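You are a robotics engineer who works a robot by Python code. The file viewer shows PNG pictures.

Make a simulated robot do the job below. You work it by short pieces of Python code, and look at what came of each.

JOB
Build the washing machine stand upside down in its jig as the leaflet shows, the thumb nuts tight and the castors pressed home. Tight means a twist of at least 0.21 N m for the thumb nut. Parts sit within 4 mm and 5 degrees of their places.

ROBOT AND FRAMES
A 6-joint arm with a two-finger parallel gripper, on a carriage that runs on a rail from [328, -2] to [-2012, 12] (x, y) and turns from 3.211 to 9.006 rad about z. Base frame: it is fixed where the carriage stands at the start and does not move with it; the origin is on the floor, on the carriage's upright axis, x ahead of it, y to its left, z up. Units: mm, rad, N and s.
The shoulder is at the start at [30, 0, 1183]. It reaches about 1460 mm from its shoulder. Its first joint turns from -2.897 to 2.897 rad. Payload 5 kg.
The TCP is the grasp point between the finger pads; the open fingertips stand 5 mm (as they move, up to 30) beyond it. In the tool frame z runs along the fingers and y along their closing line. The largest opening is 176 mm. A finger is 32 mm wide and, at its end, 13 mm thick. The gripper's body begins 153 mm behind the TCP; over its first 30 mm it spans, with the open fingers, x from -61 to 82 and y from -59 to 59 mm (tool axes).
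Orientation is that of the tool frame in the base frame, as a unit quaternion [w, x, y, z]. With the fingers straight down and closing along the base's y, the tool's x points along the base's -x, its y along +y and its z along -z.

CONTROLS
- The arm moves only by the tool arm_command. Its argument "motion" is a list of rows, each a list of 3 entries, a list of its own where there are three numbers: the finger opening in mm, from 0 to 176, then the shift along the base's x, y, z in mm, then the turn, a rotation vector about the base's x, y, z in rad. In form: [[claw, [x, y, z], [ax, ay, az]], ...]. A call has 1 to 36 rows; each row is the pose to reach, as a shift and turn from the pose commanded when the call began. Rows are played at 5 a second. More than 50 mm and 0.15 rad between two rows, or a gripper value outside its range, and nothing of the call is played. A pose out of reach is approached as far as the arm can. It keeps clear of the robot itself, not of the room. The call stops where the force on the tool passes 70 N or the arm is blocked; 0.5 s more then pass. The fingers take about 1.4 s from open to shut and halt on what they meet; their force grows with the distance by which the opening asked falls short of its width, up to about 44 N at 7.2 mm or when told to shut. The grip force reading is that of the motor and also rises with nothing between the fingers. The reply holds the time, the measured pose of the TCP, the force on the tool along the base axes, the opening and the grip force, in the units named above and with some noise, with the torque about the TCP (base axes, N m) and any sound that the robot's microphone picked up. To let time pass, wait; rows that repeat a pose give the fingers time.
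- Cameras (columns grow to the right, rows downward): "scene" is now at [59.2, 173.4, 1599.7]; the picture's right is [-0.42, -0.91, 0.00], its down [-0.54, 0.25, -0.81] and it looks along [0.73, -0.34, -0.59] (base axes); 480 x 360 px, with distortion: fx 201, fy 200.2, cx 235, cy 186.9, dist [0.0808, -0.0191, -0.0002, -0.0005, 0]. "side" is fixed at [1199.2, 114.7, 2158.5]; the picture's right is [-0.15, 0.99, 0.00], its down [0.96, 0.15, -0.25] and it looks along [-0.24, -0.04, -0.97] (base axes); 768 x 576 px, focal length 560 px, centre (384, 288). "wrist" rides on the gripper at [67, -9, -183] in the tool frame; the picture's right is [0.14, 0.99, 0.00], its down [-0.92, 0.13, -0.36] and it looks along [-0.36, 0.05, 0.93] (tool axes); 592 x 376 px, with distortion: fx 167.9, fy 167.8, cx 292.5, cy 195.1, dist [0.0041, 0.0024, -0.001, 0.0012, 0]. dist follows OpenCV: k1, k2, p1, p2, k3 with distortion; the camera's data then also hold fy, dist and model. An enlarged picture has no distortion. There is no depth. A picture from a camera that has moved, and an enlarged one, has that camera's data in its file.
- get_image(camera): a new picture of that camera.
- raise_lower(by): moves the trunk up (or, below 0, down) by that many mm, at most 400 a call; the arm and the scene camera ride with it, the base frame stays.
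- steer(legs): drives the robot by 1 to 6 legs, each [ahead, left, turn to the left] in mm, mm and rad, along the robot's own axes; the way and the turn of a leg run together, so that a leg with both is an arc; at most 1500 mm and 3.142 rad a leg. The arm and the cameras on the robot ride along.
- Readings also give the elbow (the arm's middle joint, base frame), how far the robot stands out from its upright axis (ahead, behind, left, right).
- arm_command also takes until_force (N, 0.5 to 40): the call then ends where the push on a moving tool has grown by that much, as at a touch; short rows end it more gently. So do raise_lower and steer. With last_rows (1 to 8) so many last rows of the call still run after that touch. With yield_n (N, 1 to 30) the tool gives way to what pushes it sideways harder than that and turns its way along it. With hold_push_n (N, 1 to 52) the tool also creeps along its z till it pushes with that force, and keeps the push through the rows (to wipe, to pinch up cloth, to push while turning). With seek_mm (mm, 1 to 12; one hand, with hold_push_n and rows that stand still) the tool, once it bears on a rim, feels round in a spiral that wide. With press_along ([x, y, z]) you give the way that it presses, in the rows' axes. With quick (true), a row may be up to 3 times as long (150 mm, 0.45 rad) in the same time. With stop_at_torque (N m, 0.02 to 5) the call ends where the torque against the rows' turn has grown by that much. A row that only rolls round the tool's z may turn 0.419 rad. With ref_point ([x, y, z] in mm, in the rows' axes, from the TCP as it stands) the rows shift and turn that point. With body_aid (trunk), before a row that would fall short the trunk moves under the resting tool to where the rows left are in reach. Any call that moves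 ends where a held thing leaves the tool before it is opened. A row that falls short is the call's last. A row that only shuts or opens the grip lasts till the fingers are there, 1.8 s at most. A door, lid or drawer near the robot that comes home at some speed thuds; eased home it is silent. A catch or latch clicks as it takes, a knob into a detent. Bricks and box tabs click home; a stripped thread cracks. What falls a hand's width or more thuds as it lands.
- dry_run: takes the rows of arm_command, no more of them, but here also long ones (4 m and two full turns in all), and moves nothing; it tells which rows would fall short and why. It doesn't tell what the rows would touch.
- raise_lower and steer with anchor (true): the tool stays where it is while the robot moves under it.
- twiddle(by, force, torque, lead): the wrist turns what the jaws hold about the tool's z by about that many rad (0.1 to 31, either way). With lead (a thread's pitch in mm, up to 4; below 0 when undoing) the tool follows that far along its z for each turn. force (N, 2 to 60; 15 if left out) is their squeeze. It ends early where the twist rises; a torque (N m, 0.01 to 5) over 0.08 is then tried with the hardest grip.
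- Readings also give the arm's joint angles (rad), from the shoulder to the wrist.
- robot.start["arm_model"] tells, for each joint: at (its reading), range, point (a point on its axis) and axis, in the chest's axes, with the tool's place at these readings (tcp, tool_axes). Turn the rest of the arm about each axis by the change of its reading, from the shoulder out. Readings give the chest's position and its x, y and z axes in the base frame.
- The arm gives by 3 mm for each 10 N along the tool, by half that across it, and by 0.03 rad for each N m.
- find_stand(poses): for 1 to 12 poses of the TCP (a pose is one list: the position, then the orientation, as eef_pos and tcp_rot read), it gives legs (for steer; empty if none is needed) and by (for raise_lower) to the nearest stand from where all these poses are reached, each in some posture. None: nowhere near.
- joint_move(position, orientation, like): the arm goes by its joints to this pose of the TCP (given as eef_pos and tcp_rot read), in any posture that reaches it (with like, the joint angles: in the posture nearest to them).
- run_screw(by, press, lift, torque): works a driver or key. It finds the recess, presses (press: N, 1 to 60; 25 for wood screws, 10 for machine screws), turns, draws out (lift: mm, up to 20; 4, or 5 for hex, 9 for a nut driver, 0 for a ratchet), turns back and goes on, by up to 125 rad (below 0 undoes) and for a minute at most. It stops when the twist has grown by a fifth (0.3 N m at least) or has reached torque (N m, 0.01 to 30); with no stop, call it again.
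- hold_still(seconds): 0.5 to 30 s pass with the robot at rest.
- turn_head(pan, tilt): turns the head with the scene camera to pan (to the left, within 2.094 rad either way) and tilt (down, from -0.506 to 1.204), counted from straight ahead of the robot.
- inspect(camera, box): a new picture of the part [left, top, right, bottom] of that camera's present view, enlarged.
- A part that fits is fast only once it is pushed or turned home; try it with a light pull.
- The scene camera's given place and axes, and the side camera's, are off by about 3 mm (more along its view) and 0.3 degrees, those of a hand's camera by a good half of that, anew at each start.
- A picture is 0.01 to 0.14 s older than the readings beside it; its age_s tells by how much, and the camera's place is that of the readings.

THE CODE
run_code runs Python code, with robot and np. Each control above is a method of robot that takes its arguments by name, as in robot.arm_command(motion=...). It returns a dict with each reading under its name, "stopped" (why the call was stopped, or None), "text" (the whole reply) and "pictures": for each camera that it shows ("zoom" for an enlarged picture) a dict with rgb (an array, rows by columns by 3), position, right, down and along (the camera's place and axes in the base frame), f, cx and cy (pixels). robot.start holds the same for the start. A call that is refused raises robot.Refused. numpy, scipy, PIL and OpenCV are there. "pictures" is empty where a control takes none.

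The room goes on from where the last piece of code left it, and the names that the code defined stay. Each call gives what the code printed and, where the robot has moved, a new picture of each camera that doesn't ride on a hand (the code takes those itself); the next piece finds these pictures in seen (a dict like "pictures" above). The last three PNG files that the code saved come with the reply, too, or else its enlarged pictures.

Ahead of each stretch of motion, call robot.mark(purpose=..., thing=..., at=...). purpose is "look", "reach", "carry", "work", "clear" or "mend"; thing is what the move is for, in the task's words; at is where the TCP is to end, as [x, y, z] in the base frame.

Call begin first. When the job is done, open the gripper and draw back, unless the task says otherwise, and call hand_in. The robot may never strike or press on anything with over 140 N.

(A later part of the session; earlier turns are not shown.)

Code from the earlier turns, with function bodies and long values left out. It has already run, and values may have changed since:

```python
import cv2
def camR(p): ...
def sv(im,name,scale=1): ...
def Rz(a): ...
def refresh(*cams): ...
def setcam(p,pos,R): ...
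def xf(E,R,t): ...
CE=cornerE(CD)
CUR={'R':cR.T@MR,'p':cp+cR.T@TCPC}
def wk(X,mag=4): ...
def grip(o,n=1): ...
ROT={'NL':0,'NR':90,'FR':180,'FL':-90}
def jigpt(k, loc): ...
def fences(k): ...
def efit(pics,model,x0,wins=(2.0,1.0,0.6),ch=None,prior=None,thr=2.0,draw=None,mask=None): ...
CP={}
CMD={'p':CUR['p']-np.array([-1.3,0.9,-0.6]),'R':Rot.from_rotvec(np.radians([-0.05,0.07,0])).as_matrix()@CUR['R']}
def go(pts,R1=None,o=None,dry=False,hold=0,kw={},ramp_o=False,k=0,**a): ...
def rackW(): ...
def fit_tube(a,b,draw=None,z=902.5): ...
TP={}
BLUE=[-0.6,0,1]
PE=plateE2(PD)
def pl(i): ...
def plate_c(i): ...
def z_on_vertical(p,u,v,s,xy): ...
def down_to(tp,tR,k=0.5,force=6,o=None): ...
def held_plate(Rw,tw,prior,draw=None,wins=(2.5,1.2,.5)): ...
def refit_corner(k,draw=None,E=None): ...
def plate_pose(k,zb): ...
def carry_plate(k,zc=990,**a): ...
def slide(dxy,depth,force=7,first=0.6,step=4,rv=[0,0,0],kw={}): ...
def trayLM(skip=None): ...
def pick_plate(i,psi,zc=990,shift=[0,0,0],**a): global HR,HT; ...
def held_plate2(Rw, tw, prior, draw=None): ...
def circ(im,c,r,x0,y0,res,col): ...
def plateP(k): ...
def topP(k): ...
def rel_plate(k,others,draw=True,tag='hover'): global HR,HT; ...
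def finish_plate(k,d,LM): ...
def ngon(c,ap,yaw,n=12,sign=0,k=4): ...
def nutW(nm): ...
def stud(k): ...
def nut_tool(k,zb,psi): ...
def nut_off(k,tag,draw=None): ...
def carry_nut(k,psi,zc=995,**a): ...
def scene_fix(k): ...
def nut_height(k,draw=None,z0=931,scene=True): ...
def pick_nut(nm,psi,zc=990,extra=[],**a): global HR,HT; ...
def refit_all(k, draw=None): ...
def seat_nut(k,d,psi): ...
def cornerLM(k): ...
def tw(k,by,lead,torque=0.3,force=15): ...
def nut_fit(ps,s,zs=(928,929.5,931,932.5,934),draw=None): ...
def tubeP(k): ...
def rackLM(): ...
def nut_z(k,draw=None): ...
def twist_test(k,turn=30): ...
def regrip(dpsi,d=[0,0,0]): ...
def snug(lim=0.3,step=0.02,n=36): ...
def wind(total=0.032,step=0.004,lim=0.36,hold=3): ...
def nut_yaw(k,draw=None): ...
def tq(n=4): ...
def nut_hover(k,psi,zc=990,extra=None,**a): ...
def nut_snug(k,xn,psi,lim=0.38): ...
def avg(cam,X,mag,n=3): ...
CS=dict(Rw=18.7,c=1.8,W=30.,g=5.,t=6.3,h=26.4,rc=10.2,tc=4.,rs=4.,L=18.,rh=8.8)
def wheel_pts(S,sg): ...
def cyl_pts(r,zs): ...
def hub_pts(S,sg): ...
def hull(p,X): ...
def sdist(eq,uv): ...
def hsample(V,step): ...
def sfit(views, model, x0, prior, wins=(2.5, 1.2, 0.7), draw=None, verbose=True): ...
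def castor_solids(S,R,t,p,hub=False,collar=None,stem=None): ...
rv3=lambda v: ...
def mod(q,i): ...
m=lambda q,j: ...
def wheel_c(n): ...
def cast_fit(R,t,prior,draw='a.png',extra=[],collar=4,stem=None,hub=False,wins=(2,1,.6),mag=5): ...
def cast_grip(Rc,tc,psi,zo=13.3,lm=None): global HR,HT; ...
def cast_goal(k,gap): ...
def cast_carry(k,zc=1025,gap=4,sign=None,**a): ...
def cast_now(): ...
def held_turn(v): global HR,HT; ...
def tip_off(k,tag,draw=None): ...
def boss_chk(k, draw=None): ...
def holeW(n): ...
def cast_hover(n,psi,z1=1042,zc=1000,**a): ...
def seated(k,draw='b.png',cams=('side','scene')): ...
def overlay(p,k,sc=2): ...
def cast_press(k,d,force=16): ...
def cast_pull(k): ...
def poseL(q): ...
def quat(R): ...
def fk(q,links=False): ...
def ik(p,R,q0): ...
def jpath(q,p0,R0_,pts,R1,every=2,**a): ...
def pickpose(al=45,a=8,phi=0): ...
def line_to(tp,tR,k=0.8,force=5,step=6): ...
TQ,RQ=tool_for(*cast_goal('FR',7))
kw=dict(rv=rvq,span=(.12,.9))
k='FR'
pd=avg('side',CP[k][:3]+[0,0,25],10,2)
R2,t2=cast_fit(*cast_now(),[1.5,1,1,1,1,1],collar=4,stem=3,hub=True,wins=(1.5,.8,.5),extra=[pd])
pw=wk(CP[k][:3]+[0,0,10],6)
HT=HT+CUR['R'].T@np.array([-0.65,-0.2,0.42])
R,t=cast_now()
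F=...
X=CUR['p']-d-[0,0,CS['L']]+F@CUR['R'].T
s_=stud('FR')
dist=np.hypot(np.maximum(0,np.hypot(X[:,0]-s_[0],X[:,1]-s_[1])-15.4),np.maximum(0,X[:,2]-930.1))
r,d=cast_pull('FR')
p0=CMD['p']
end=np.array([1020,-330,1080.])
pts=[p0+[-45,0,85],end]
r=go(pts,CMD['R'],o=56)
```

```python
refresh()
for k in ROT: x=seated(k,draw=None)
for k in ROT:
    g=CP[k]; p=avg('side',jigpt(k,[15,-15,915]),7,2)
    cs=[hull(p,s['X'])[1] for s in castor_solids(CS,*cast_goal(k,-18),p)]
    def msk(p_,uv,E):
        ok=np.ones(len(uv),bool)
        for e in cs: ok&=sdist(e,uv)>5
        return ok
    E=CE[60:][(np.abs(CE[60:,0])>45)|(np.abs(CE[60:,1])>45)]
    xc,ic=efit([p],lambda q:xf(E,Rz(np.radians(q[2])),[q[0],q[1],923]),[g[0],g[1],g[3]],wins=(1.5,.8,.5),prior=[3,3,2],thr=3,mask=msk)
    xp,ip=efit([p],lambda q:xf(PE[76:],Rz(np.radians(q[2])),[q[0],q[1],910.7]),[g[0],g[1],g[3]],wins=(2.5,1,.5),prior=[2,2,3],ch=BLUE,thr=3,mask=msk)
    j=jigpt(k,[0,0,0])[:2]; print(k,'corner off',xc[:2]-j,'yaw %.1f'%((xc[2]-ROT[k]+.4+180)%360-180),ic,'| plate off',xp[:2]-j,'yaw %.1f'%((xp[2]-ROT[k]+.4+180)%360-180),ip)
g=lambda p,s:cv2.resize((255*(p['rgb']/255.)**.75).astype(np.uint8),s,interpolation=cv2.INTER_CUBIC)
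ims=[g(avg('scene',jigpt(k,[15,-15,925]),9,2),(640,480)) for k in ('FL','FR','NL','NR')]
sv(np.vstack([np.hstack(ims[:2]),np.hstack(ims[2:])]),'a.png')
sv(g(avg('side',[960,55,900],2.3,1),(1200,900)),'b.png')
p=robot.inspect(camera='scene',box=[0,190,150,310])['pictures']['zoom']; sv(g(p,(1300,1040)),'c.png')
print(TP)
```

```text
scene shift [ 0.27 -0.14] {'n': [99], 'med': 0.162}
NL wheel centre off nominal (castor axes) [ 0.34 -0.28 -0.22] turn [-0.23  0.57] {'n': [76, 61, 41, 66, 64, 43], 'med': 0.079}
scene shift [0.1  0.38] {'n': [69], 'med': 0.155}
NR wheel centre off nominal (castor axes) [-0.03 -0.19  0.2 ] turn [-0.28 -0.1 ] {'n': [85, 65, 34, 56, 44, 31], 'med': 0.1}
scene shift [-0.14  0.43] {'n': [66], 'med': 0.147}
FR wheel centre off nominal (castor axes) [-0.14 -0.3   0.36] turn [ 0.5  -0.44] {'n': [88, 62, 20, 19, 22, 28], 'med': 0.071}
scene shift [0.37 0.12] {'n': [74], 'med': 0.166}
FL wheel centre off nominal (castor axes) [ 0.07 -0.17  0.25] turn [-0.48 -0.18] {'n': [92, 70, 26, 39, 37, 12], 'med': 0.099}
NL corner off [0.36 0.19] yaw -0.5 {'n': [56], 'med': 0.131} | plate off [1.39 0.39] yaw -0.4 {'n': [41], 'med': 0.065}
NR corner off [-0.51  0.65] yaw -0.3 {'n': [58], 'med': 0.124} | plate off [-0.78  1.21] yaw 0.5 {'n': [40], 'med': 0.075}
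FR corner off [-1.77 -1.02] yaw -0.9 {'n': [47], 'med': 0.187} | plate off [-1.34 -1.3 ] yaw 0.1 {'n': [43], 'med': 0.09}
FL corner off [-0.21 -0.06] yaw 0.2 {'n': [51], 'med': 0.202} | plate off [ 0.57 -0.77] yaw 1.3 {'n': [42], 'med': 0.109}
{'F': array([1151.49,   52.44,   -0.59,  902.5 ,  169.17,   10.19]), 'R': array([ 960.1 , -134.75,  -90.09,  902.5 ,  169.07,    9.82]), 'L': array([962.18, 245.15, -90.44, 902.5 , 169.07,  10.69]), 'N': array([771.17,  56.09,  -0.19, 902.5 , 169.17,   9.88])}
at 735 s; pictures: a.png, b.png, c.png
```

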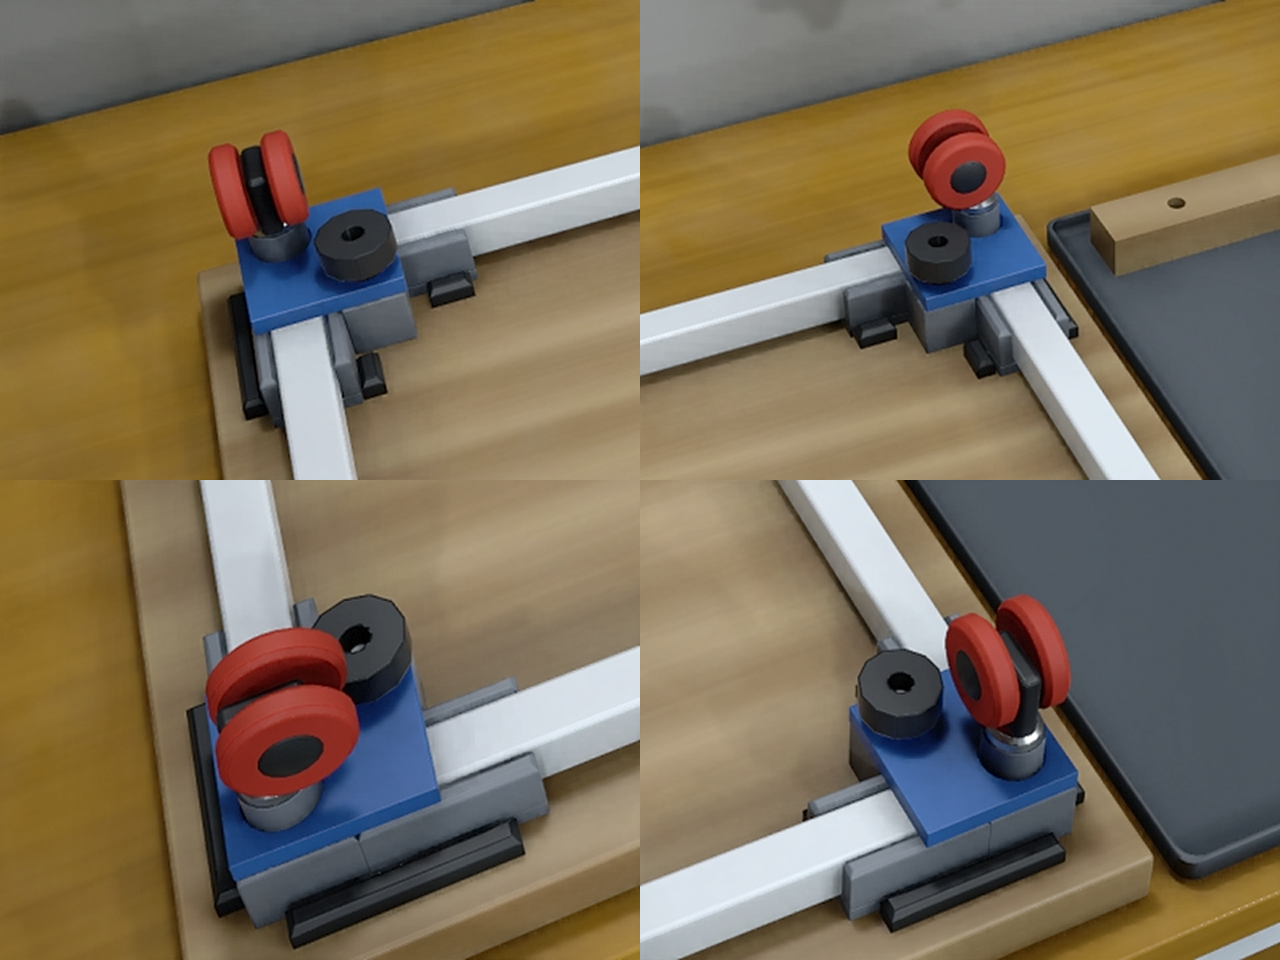

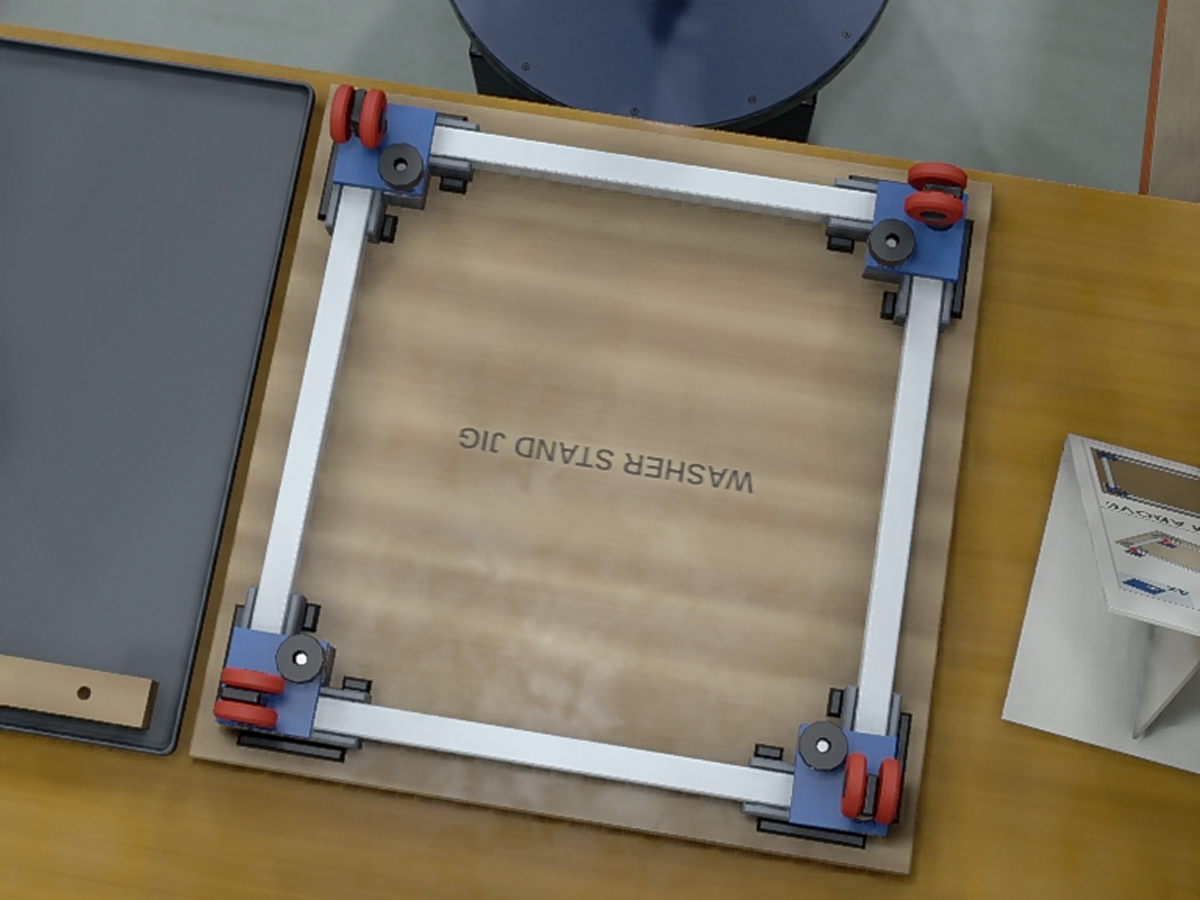

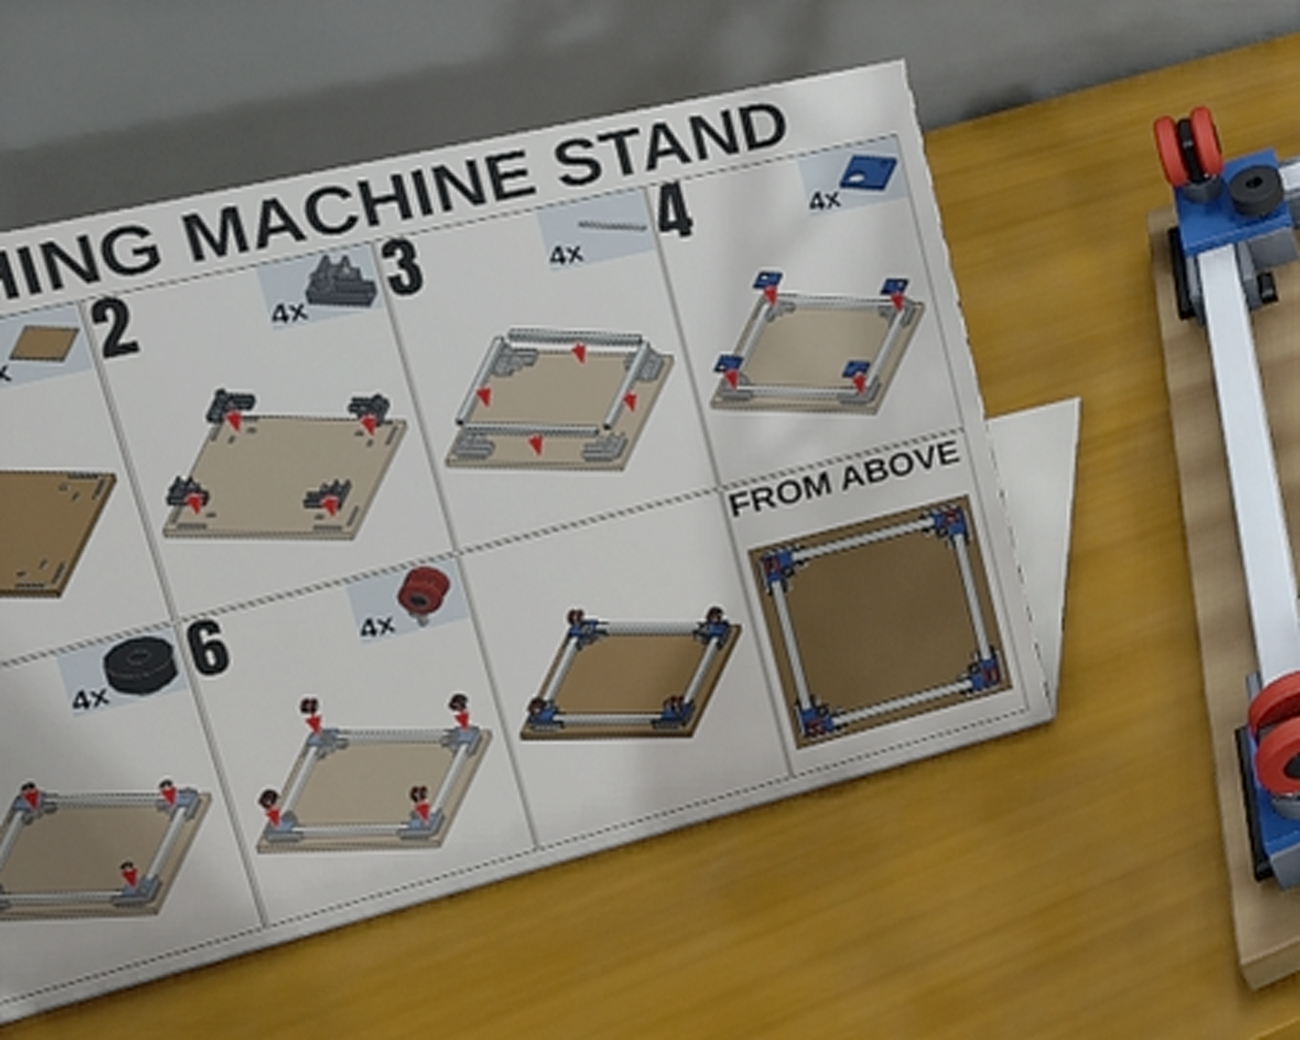

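```python
for a,b in (('FL','FR'),('NR','FR'),('NL','FL'),('NL','NR')):
    try: fit_tube(a,b)
    except Exception as e: print(a,b,'err',e)
print(TP)
for k in ROT:
    s=stud(k); ps=[avg('side',s,8,2)]; p=avg('scene',s,9,2)
    E=np.vstack([fences(k),plateP(k)])
    x,info=efit([p],lambda q:xf(E,np.eye(3),q[0]*p['right']+q[1]*p['down']),[0,0],wins=(1.5,1,.5),thr=2)
    ps.append(setcam(p,p['position']-x[0]*p['right']-x[1]*p['down'],camR(p)))
    print(k,nut_fit(ps,s,zs=(928,929.5,931)))
```

```text
tube FL FR [1150.95   53.39 -180.52  902.5   169.2    10.29] off (across,along) [-0.46 -0.22] {'n': [73, 73], 'med': 0.016}
tube NR FR [ 960.7  -134.8   -90.58  902.5   169.21    9.83] off (across,along) [0.02 1.81] {'n': [65, 79], 'med': 0.112}
tube NL FL [965.02 243.99 -90.4  902.5  169.21  10.64] off (across,along) [0.85 2.42] {'n': [60, 65], 'med': 0.101}
tube NL NR [ 771.06   54.68 -180.57  902.5   169.19    9.89] off (across,along) [-0.06  2.24] {'n': [90, 82], 'med': 0.131}
{'F': array([1151.49,   52.44,   -0.59,  902.5 ,  169.17,   10.19]), 'R': array([ 960.1 , -134.75,  -90.09,  902.5 ,  169.07,    9.82]), 'L': array([962.18, 245.15, -90.44, 902.5 , 169.07,  10.69]), 'N': array([771.17,  56.09,  -0.19, 902.5 , 169.17,   9.88])}
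[801.25 216.93 929.86  19.53] {'n': [69, 60], 'med': 0.139}
[801.28 216.86 929.81  17.95] {'n': [71, 64], 'med': 0.156}
[801.24 216.96 929.81  17.22] {'n': [71, 55], 'med': 0.147}
NL [801.26 216.88 929.84  18.32]
[ 798.49 -104.18  929.73   11.8 ] {'n': [68, 72], 'med': 0.152}
[ 798.48 -104.2   929.71   11.56] {'n': [68, 71], 'med': 0.156}
[ 798.43 -104.25  929.63   15.51] {'n': [69, 69], 'med': 0.161}
NR [ 798.48 -104.18  929.71   11.78]
[1119.62 -107.39  930.08   20.31] {'n': [69, 57], 'med': 0.131}
[1119.62 -107.45  929.94   17.06] {'n': [66, 58], 'med': 0.133}
[1119.58 -107.4   929.99   20.92] {'n': [70, 63], 'med': 0.149}
FR [1119.62 -107.42  929.98   19.78]
[1122.77  214.53  928.93    8.41] {'n': [76, 62], 'med': 0.145}
[1122.78  214.48  928.96    8.97] {'n': [76, 62], 'med': 0.162}
[1122.8   214.45  928.84    4.88] {'n': [76, 61], 'med': 0.161}
FL [1122.78  214.53  928.88    8.77]
at 735 s; pictures: 1401_zoom.png, 1402_zoom.png, 1403_zoom.png
```

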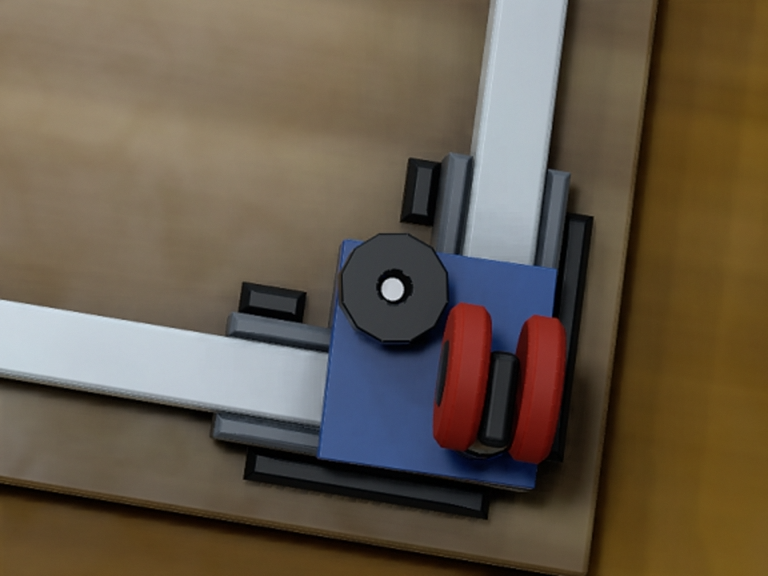

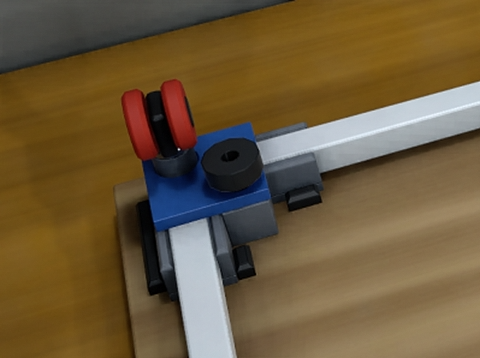

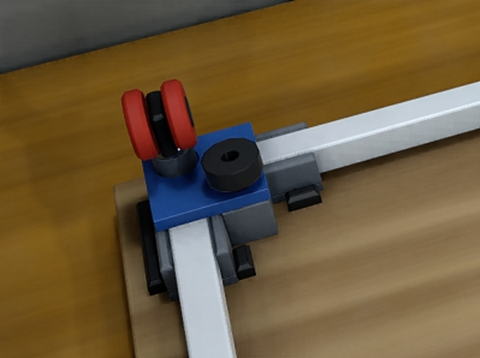

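Request:
hand_in()

```text
Handed in.
```

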